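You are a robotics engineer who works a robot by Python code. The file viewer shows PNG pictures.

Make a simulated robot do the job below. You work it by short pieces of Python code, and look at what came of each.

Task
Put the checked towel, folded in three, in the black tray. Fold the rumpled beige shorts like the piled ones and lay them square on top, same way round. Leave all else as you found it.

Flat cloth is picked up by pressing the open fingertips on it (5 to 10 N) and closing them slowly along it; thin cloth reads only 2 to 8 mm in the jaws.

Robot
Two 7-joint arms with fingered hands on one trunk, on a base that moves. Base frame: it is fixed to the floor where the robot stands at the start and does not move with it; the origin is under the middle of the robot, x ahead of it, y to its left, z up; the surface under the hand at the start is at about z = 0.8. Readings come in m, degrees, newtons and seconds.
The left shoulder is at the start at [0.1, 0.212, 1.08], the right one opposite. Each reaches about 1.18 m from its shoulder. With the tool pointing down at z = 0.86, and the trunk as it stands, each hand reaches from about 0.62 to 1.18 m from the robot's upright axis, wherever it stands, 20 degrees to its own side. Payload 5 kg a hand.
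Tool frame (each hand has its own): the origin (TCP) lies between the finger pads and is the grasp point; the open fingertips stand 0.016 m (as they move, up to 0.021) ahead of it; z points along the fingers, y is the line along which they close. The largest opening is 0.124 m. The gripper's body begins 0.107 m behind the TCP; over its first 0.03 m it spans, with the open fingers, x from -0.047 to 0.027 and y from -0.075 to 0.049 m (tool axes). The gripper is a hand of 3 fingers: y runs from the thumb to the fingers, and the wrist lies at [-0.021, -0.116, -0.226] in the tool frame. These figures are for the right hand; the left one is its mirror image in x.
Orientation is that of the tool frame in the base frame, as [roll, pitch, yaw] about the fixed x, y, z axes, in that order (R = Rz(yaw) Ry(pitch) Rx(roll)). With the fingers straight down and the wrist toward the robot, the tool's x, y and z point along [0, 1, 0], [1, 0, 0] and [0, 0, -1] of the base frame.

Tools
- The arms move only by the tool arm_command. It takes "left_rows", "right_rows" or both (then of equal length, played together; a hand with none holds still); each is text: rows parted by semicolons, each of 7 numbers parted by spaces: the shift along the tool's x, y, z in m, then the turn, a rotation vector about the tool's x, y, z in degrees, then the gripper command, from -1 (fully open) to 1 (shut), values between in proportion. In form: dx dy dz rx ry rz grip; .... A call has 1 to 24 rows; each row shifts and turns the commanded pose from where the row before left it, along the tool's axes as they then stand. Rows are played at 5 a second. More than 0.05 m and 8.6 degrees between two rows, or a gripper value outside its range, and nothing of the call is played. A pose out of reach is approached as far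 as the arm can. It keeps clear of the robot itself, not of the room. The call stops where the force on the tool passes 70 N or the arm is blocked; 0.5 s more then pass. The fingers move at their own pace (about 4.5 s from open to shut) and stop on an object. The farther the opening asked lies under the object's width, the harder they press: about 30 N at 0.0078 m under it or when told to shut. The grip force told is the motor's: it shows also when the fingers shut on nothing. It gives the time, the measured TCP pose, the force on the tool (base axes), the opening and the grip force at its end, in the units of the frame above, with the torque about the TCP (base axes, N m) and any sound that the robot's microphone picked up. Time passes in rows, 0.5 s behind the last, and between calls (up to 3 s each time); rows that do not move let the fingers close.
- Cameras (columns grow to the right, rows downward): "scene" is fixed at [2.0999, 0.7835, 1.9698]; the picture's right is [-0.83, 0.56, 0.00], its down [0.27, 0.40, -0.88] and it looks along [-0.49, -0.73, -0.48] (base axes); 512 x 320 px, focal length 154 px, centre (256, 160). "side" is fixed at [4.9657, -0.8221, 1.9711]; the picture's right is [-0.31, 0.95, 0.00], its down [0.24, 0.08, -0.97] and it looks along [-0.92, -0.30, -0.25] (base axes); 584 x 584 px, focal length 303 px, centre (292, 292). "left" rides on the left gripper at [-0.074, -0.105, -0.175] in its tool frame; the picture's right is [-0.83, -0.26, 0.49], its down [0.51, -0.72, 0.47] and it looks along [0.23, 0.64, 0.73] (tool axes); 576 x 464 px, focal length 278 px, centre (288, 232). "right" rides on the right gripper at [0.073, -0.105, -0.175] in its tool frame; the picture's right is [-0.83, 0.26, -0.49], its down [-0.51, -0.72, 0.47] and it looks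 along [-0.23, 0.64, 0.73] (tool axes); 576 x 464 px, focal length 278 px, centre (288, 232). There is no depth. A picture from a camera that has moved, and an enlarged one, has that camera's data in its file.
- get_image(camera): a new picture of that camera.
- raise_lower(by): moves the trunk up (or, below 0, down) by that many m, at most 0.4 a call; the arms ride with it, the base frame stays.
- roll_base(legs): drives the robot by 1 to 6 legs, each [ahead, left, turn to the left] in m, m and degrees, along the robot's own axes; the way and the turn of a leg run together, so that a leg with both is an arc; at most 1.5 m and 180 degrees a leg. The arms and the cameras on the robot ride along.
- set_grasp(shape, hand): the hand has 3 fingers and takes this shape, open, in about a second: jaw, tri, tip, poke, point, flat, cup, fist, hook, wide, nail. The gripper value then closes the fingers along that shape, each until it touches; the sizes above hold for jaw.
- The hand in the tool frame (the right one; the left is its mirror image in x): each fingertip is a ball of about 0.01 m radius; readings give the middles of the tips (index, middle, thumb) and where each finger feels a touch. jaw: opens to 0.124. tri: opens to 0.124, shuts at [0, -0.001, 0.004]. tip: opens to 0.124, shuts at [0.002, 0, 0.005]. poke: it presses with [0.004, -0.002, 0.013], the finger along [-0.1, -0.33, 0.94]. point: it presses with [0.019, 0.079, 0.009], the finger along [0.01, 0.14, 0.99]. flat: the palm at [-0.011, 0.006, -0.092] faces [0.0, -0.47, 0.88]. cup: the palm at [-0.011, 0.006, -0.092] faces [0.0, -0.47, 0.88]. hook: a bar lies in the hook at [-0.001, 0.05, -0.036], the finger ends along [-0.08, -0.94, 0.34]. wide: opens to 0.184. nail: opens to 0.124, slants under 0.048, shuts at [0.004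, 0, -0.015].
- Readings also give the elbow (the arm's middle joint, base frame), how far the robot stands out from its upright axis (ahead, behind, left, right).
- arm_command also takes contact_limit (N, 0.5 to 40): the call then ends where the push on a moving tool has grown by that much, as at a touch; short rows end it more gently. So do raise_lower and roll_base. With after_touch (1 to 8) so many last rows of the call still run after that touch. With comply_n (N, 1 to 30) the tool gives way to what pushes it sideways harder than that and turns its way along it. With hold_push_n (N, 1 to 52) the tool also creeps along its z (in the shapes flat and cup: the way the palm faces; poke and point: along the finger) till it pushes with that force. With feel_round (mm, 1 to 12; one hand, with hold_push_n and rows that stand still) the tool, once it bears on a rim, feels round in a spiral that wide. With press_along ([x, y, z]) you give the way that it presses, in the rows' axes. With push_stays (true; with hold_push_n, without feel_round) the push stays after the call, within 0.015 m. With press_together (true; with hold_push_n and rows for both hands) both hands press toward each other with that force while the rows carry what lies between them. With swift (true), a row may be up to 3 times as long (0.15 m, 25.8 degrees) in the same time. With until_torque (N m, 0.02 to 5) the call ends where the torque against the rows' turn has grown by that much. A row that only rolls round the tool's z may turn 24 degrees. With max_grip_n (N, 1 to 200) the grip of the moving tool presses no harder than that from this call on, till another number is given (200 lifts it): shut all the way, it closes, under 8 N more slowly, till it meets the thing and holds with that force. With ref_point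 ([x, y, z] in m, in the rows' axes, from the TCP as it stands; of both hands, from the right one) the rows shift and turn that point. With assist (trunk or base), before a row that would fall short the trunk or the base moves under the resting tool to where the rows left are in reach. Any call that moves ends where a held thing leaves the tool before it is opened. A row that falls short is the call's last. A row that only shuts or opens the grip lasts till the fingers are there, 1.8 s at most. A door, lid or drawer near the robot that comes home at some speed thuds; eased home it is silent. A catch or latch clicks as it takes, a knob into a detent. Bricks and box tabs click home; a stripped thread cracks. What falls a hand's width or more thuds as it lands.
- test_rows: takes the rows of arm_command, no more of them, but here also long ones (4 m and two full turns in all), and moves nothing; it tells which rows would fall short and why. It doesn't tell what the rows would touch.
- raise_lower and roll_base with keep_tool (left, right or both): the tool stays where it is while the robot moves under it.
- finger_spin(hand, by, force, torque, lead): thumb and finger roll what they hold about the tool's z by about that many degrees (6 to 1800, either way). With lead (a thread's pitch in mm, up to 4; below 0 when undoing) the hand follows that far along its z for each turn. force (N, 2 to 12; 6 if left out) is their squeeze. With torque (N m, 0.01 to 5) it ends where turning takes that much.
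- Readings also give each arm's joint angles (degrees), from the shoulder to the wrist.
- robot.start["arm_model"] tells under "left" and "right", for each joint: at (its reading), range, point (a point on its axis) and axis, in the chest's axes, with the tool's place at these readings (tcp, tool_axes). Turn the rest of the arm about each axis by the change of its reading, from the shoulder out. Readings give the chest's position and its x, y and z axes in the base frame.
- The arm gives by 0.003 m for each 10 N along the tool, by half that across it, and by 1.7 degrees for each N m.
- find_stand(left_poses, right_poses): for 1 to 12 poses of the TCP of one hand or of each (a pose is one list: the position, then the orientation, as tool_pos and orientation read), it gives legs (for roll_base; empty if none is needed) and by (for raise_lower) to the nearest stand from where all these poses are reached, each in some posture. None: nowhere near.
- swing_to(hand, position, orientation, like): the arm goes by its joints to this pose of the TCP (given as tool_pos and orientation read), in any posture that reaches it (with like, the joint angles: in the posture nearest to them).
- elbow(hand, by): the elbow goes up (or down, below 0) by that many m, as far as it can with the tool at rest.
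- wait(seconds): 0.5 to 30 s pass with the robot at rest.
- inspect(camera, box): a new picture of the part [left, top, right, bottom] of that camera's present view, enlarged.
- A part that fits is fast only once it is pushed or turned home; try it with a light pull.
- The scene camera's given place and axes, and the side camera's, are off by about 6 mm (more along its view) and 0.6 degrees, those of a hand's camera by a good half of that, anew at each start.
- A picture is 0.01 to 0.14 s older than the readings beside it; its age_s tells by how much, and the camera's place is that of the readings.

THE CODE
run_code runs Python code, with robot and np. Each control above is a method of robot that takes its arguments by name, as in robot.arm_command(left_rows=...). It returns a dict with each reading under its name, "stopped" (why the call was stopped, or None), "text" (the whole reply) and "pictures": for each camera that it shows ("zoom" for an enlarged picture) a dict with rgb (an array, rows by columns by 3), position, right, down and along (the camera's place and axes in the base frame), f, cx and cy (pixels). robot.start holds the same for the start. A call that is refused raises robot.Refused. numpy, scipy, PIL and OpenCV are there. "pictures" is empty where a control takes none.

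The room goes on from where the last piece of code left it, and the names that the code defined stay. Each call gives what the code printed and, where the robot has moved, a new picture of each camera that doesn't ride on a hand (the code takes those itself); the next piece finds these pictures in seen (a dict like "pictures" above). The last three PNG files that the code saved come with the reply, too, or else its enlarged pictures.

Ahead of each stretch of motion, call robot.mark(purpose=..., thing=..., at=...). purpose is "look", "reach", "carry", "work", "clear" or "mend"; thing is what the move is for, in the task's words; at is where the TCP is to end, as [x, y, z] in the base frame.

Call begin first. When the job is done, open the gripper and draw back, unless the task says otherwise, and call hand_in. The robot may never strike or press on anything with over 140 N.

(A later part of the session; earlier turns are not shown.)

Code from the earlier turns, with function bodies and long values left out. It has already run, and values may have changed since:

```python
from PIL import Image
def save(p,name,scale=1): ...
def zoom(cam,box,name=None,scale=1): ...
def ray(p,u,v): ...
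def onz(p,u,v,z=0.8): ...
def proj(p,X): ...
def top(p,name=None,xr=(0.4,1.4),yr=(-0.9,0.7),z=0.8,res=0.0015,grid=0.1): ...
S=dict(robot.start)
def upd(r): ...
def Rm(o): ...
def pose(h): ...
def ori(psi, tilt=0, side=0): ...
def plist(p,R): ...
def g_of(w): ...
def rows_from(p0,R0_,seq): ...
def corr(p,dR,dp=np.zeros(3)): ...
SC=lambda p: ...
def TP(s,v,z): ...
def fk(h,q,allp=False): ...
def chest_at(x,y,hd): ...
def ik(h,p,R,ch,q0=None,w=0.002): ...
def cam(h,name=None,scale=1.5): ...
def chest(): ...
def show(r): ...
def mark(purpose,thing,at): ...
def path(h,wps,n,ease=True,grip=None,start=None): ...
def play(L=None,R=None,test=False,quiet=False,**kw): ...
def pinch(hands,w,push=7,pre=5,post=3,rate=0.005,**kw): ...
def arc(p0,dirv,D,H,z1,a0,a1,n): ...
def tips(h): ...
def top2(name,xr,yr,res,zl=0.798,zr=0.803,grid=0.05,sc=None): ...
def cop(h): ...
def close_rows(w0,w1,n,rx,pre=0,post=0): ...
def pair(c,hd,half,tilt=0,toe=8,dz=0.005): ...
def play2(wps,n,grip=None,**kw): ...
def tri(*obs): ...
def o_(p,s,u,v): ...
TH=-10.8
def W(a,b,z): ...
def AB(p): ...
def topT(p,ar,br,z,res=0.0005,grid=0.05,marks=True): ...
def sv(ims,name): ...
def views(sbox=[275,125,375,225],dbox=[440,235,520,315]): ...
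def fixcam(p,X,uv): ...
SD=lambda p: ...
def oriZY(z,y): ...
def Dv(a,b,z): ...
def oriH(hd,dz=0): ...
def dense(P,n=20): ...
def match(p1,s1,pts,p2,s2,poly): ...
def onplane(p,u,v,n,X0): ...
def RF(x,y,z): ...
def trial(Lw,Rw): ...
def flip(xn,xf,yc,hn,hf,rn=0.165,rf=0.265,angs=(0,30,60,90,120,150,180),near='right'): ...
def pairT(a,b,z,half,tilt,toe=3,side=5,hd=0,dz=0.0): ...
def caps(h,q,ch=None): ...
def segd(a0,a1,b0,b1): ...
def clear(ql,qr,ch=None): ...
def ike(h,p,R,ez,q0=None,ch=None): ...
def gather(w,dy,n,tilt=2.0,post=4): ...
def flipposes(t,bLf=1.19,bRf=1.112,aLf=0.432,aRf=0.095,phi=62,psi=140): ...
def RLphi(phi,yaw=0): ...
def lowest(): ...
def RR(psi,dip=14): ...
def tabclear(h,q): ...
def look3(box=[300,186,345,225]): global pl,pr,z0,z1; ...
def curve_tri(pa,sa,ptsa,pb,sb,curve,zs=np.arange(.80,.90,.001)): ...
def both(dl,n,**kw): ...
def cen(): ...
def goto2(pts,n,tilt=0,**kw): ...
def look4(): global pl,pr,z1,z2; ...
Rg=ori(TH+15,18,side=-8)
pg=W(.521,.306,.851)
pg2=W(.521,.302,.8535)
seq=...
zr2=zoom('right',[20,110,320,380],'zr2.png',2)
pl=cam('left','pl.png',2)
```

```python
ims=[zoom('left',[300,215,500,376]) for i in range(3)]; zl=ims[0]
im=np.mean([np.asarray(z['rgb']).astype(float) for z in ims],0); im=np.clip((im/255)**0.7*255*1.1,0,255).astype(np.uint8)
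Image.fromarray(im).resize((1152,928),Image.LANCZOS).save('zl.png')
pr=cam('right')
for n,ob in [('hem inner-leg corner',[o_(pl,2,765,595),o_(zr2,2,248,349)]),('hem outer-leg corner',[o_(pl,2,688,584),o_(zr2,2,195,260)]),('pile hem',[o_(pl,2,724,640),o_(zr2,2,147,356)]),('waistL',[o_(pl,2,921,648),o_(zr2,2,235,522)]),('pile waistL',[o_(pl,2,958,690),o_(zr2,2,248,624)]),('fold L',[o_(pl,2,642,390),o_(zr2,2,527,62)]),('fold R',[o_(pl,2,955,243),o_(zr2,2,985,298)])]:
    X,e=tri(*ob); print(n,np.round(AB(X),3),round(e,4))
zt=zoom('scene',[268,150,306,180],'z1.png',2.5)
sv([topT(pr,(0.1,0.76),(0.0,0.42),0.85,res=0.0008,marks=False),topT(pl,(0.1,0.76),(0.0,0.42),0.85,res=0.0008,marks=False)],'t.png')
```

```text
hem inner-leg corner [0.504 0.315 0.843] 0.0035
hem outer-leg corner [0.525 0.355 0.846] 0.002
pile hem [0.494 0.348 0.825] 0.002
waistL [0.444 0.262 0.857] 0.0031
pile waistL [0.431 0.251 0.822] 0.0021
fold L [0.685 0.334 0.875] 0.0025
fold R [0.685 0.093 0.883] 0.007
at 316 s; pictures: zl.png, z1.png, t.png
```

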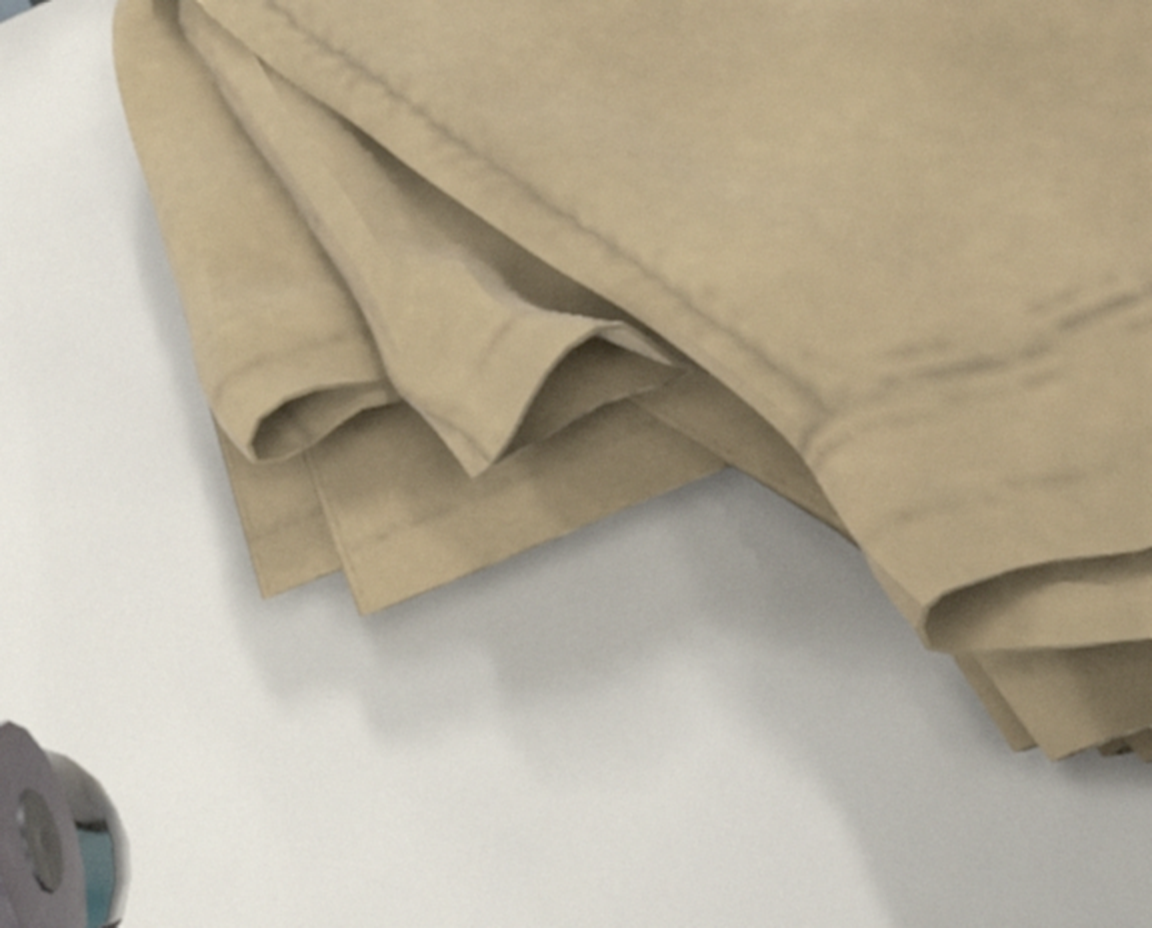

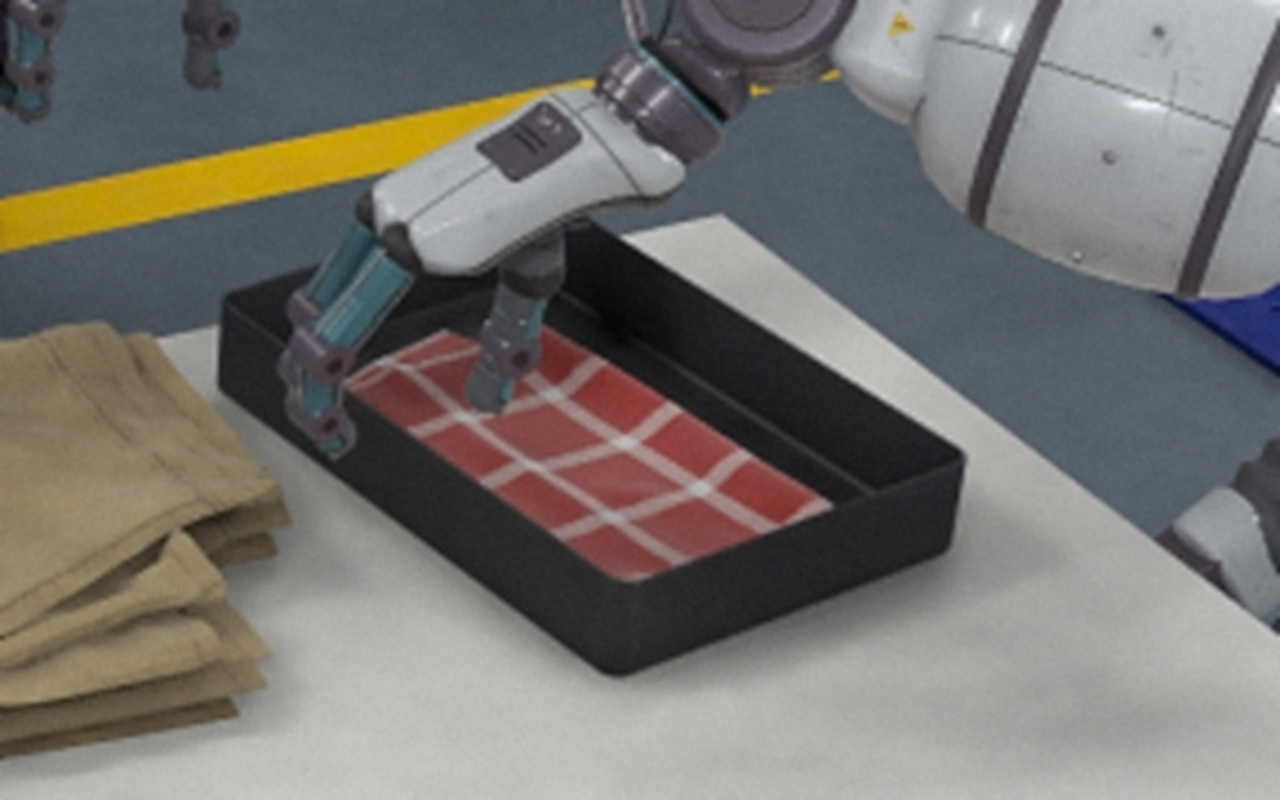

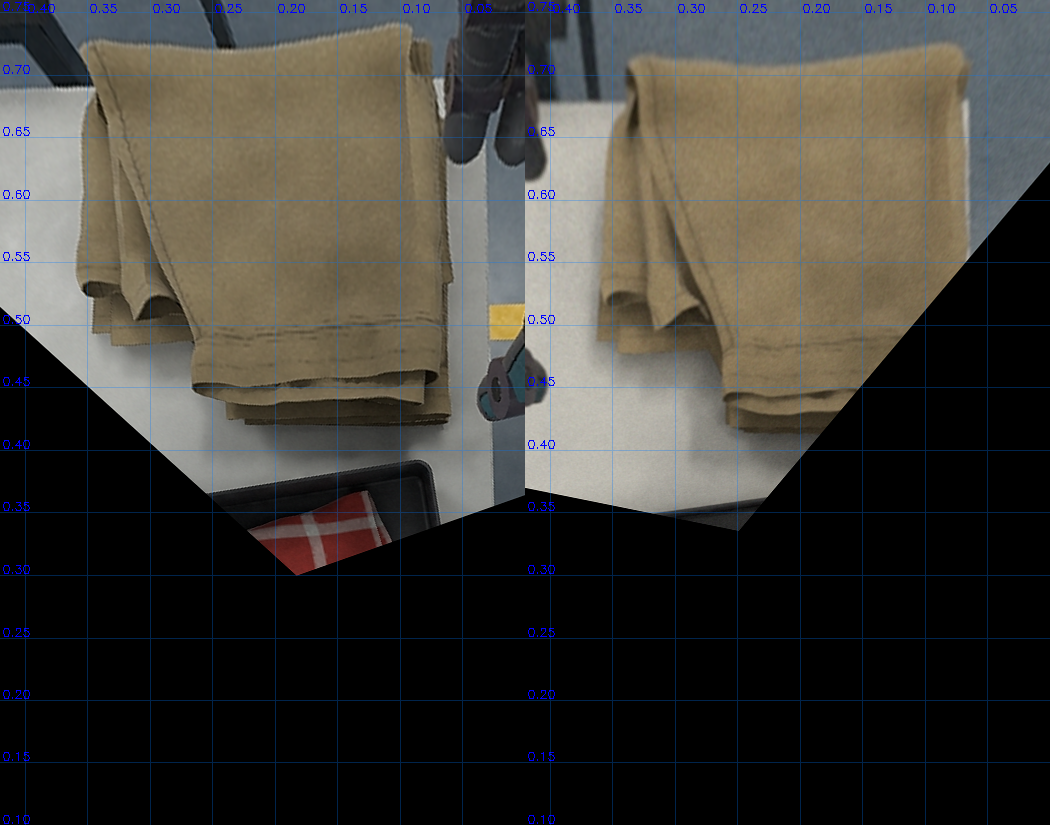

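```python
Ls=path('left',[(W(.36,.41,1.03),ori(TH,10,side=-6)),(W(.26,.42,1.06),ori(TH,12,side=-5))],10,grip=-1)
Rs=path('right',[(W(.36,.03,1.04),ori(TH+3,9,side=6)),(W(.26,.0,1.06),ori(TH+2,12,side=5))],10,grip=-1)
t=play(Ls,Rs,test=True)
if 'short' not in t:
    mark('clear','beige shorts',Ls[-1][0])
    r=play(Ls,Rs)
    z1=zoom('scene',[248,148,308,186],'z1.png',2.5)
    pl=cam('left'); pr=cam('right')
    Image.fromarray(np.hstack([pl['rgb'],pr['rgb']]).astype(np.uint8)).resize((1728,696),Image.LANCZOS).save('h.png')
    sv([topT(pr,(0.08,0.76),(0.0,0.5),0.82,res=0.0008,marks=False),topT(pl,(0.08,0.76),(0.0,0.5),0.82,res=0.0008,marks=False)],'t.png')
```

```text
every row is in reach
t 318.3 stopped: None
left [ 0.754 -0.365  1.059] [167.8, 5.2, 78.9] F [-0.2, 0.1, 0.2] open 0.117 gf 0.2 q [138.9, 63.8, -80.1, 127.1, 65.3, -77.2, 66.6] el [0.4629, 0.11, 1.1408]
right [ 0.675 -0.777  1.06 ] [168.0, -5.2, 81.4] F [0.3, -0.1, -0.2] open 0.1217 gf 0.1 q [141.6, 65.3, -82.6, 128.3, 66.1, -76.7, 67.2] el [0.2418, -1.1269, 1.148]
  | left joints allow a turn about the tool's z of: [230.0, -110.0]
  | right joints allow a turn about the tool's z of: [110.0, -230.0]
at 319 s; pictures: scene, side, z1.png, h.png, t.png
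```

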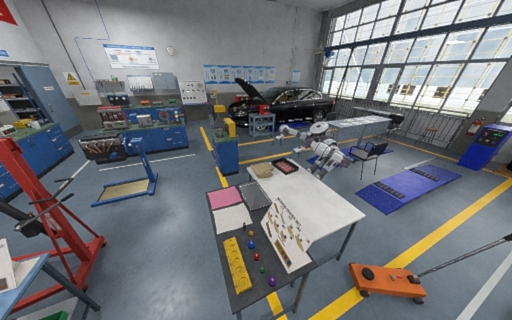

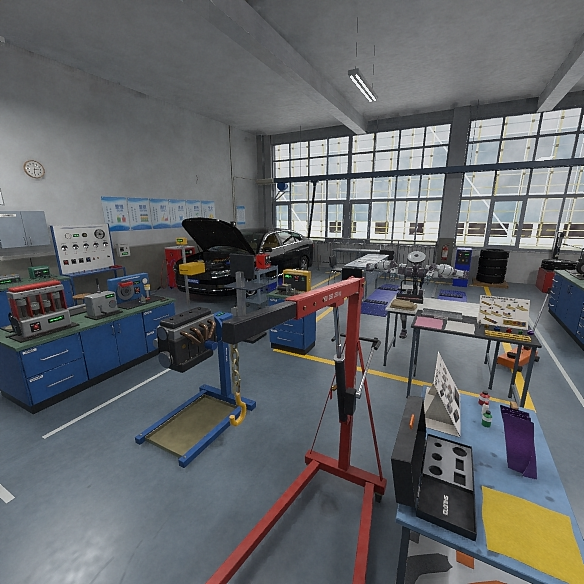

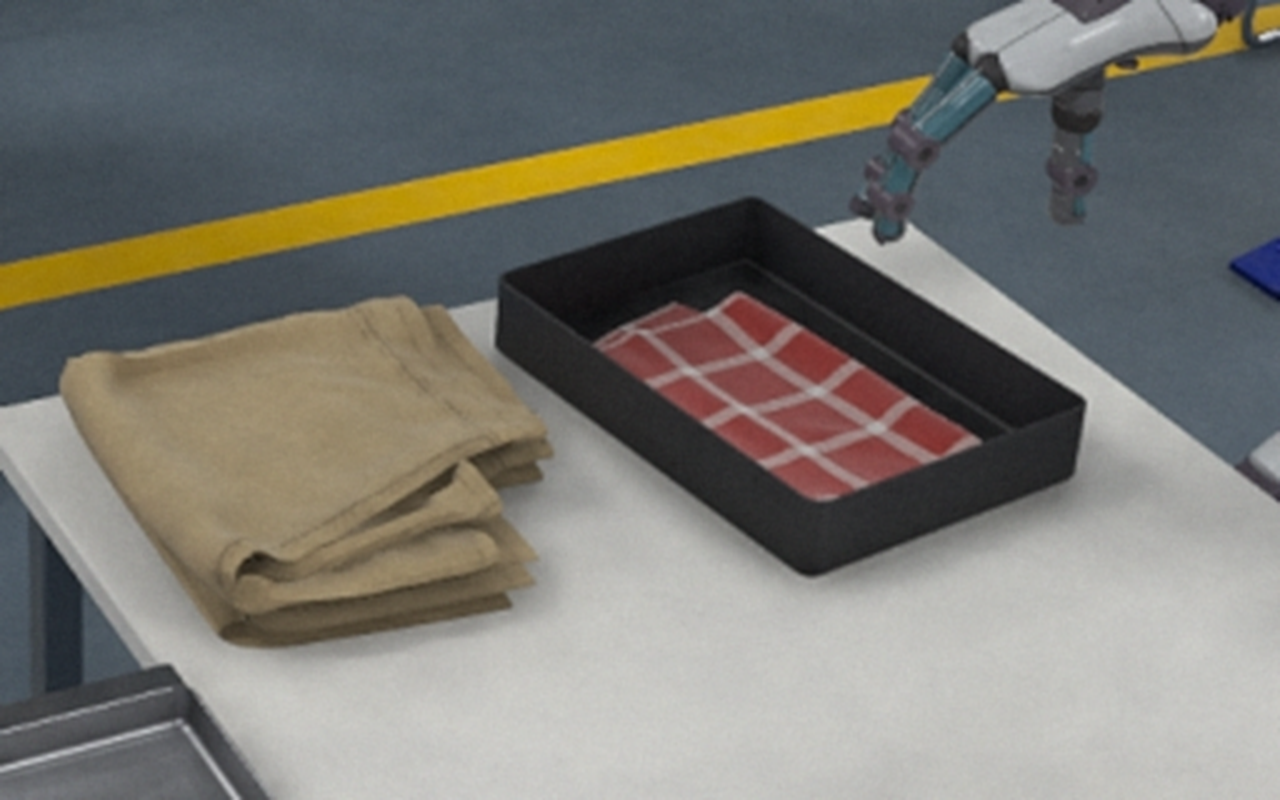

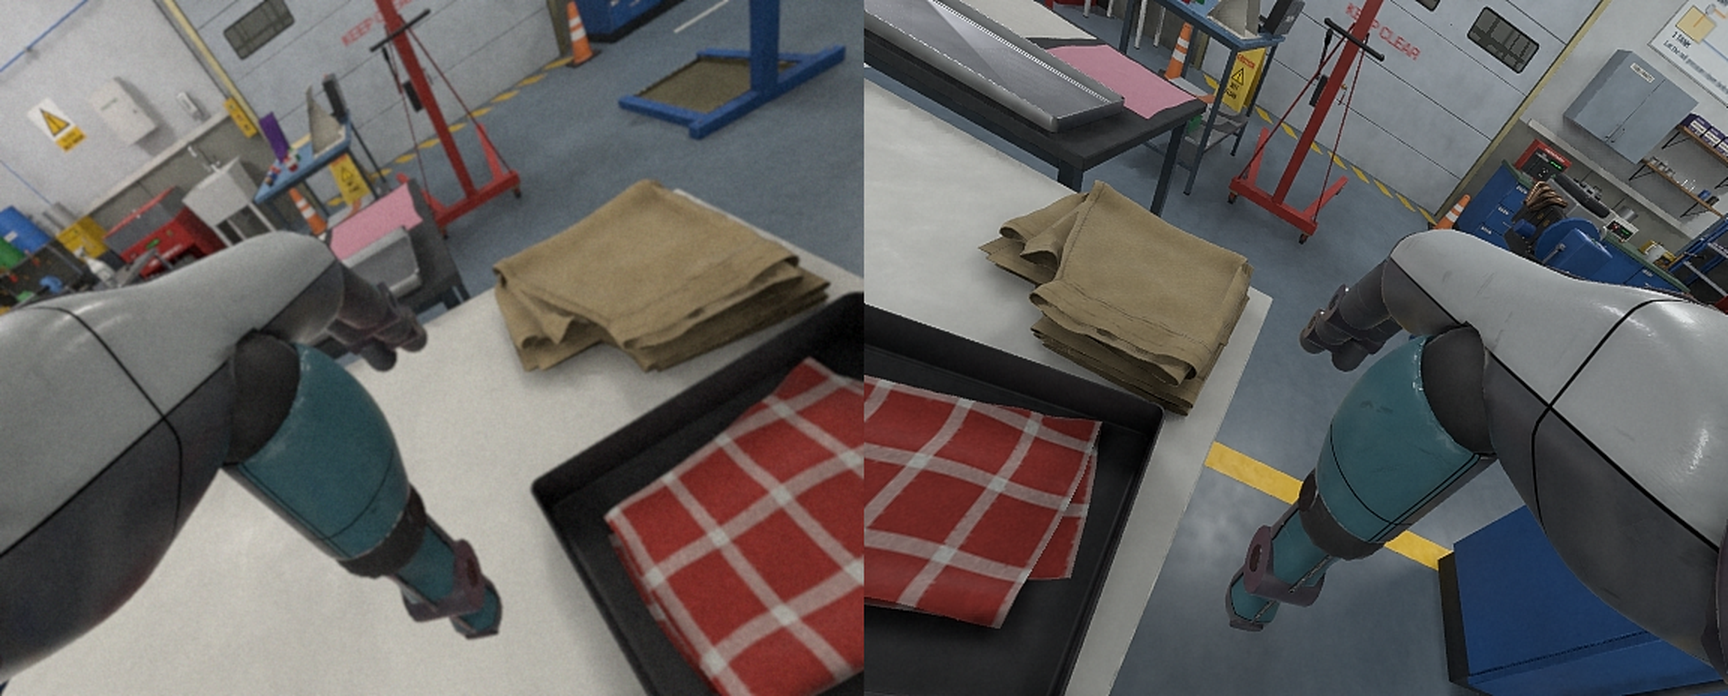

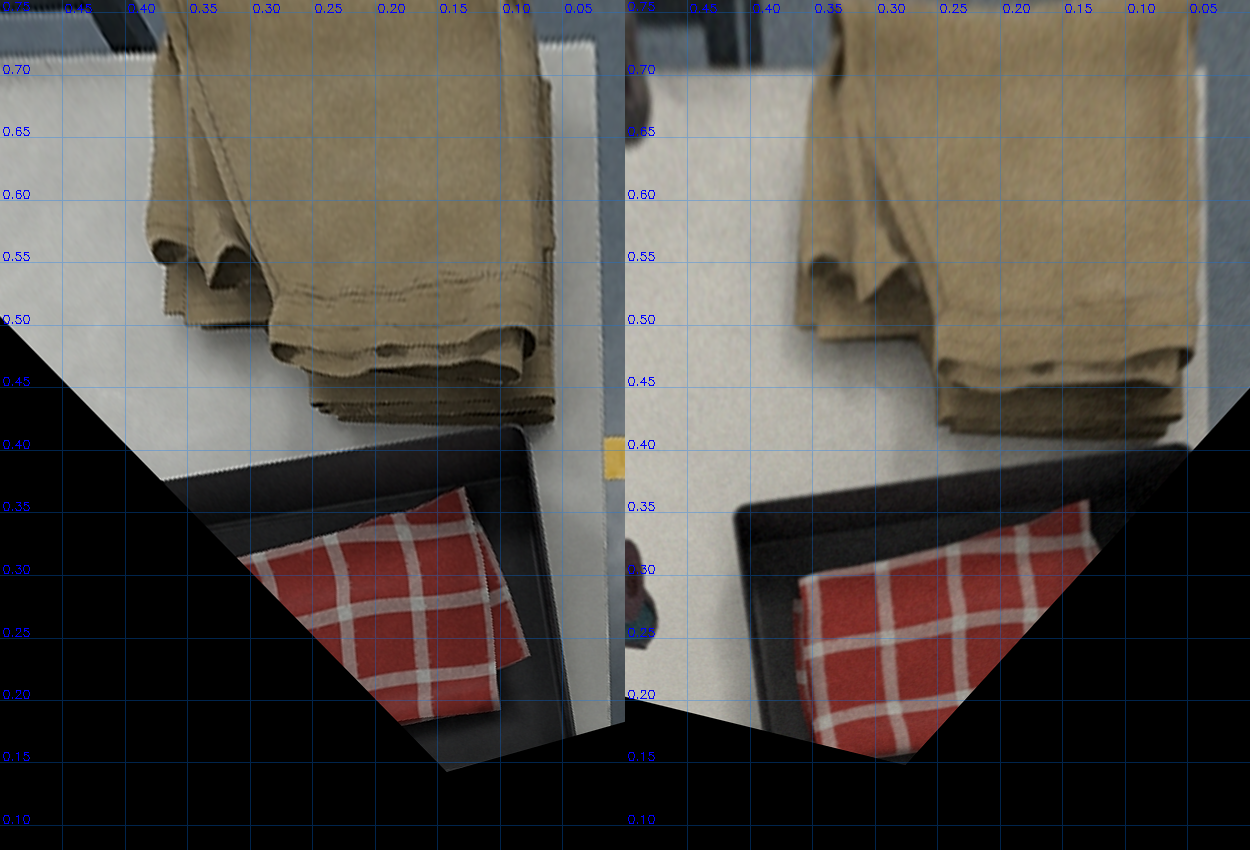

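```python
def bz(cam_,box,name,g=0.55):
    ims=[zoom(cam_,box) for i in range(3)]
    im=np.mean([np.asarray(z['rgb']).astype(float) for z in ims],0); im=np.clip((im/255)**g*255*1.1,0,255).astype(np.uint8)
    Image.fromarray(im).resize((1152,928),Image.LANCZOS).save(name); return ims[0]
zr=bz('right',[95,175,235,288],'zr.png'); zl=bz('left',[400,145,560,274],'zl.png')
```

```text
at 322 s; pictures: zr.png, zl.png
```

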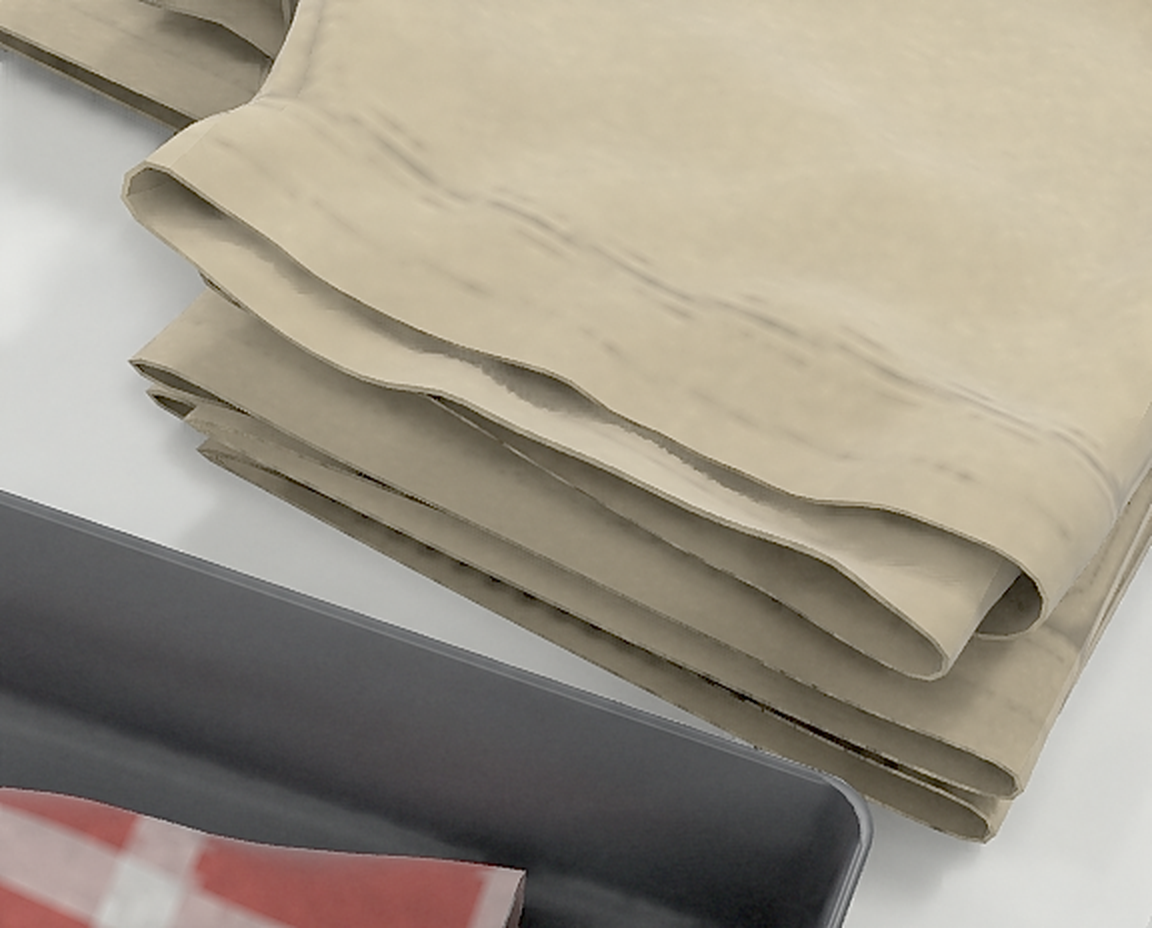

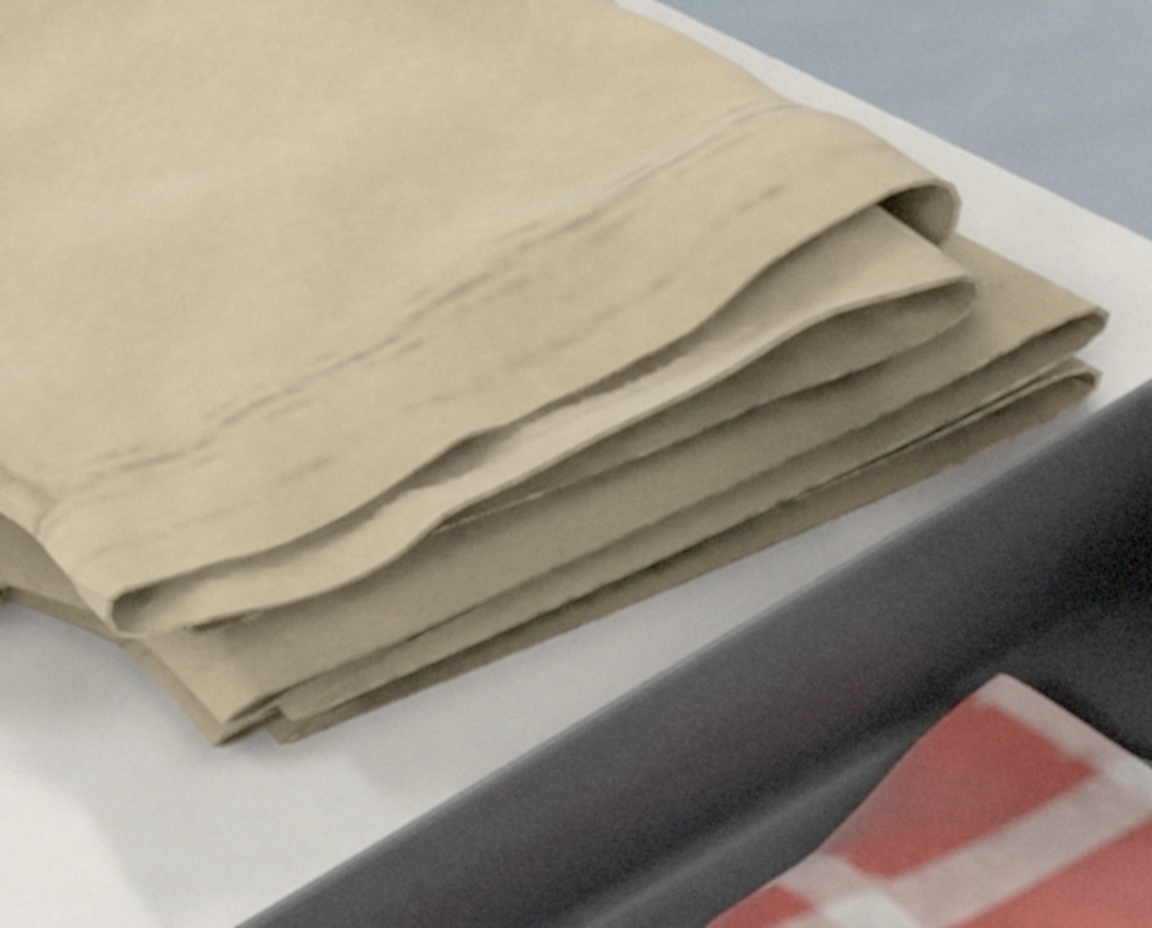

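Request:
hand_in()

```text
Handed in.
```

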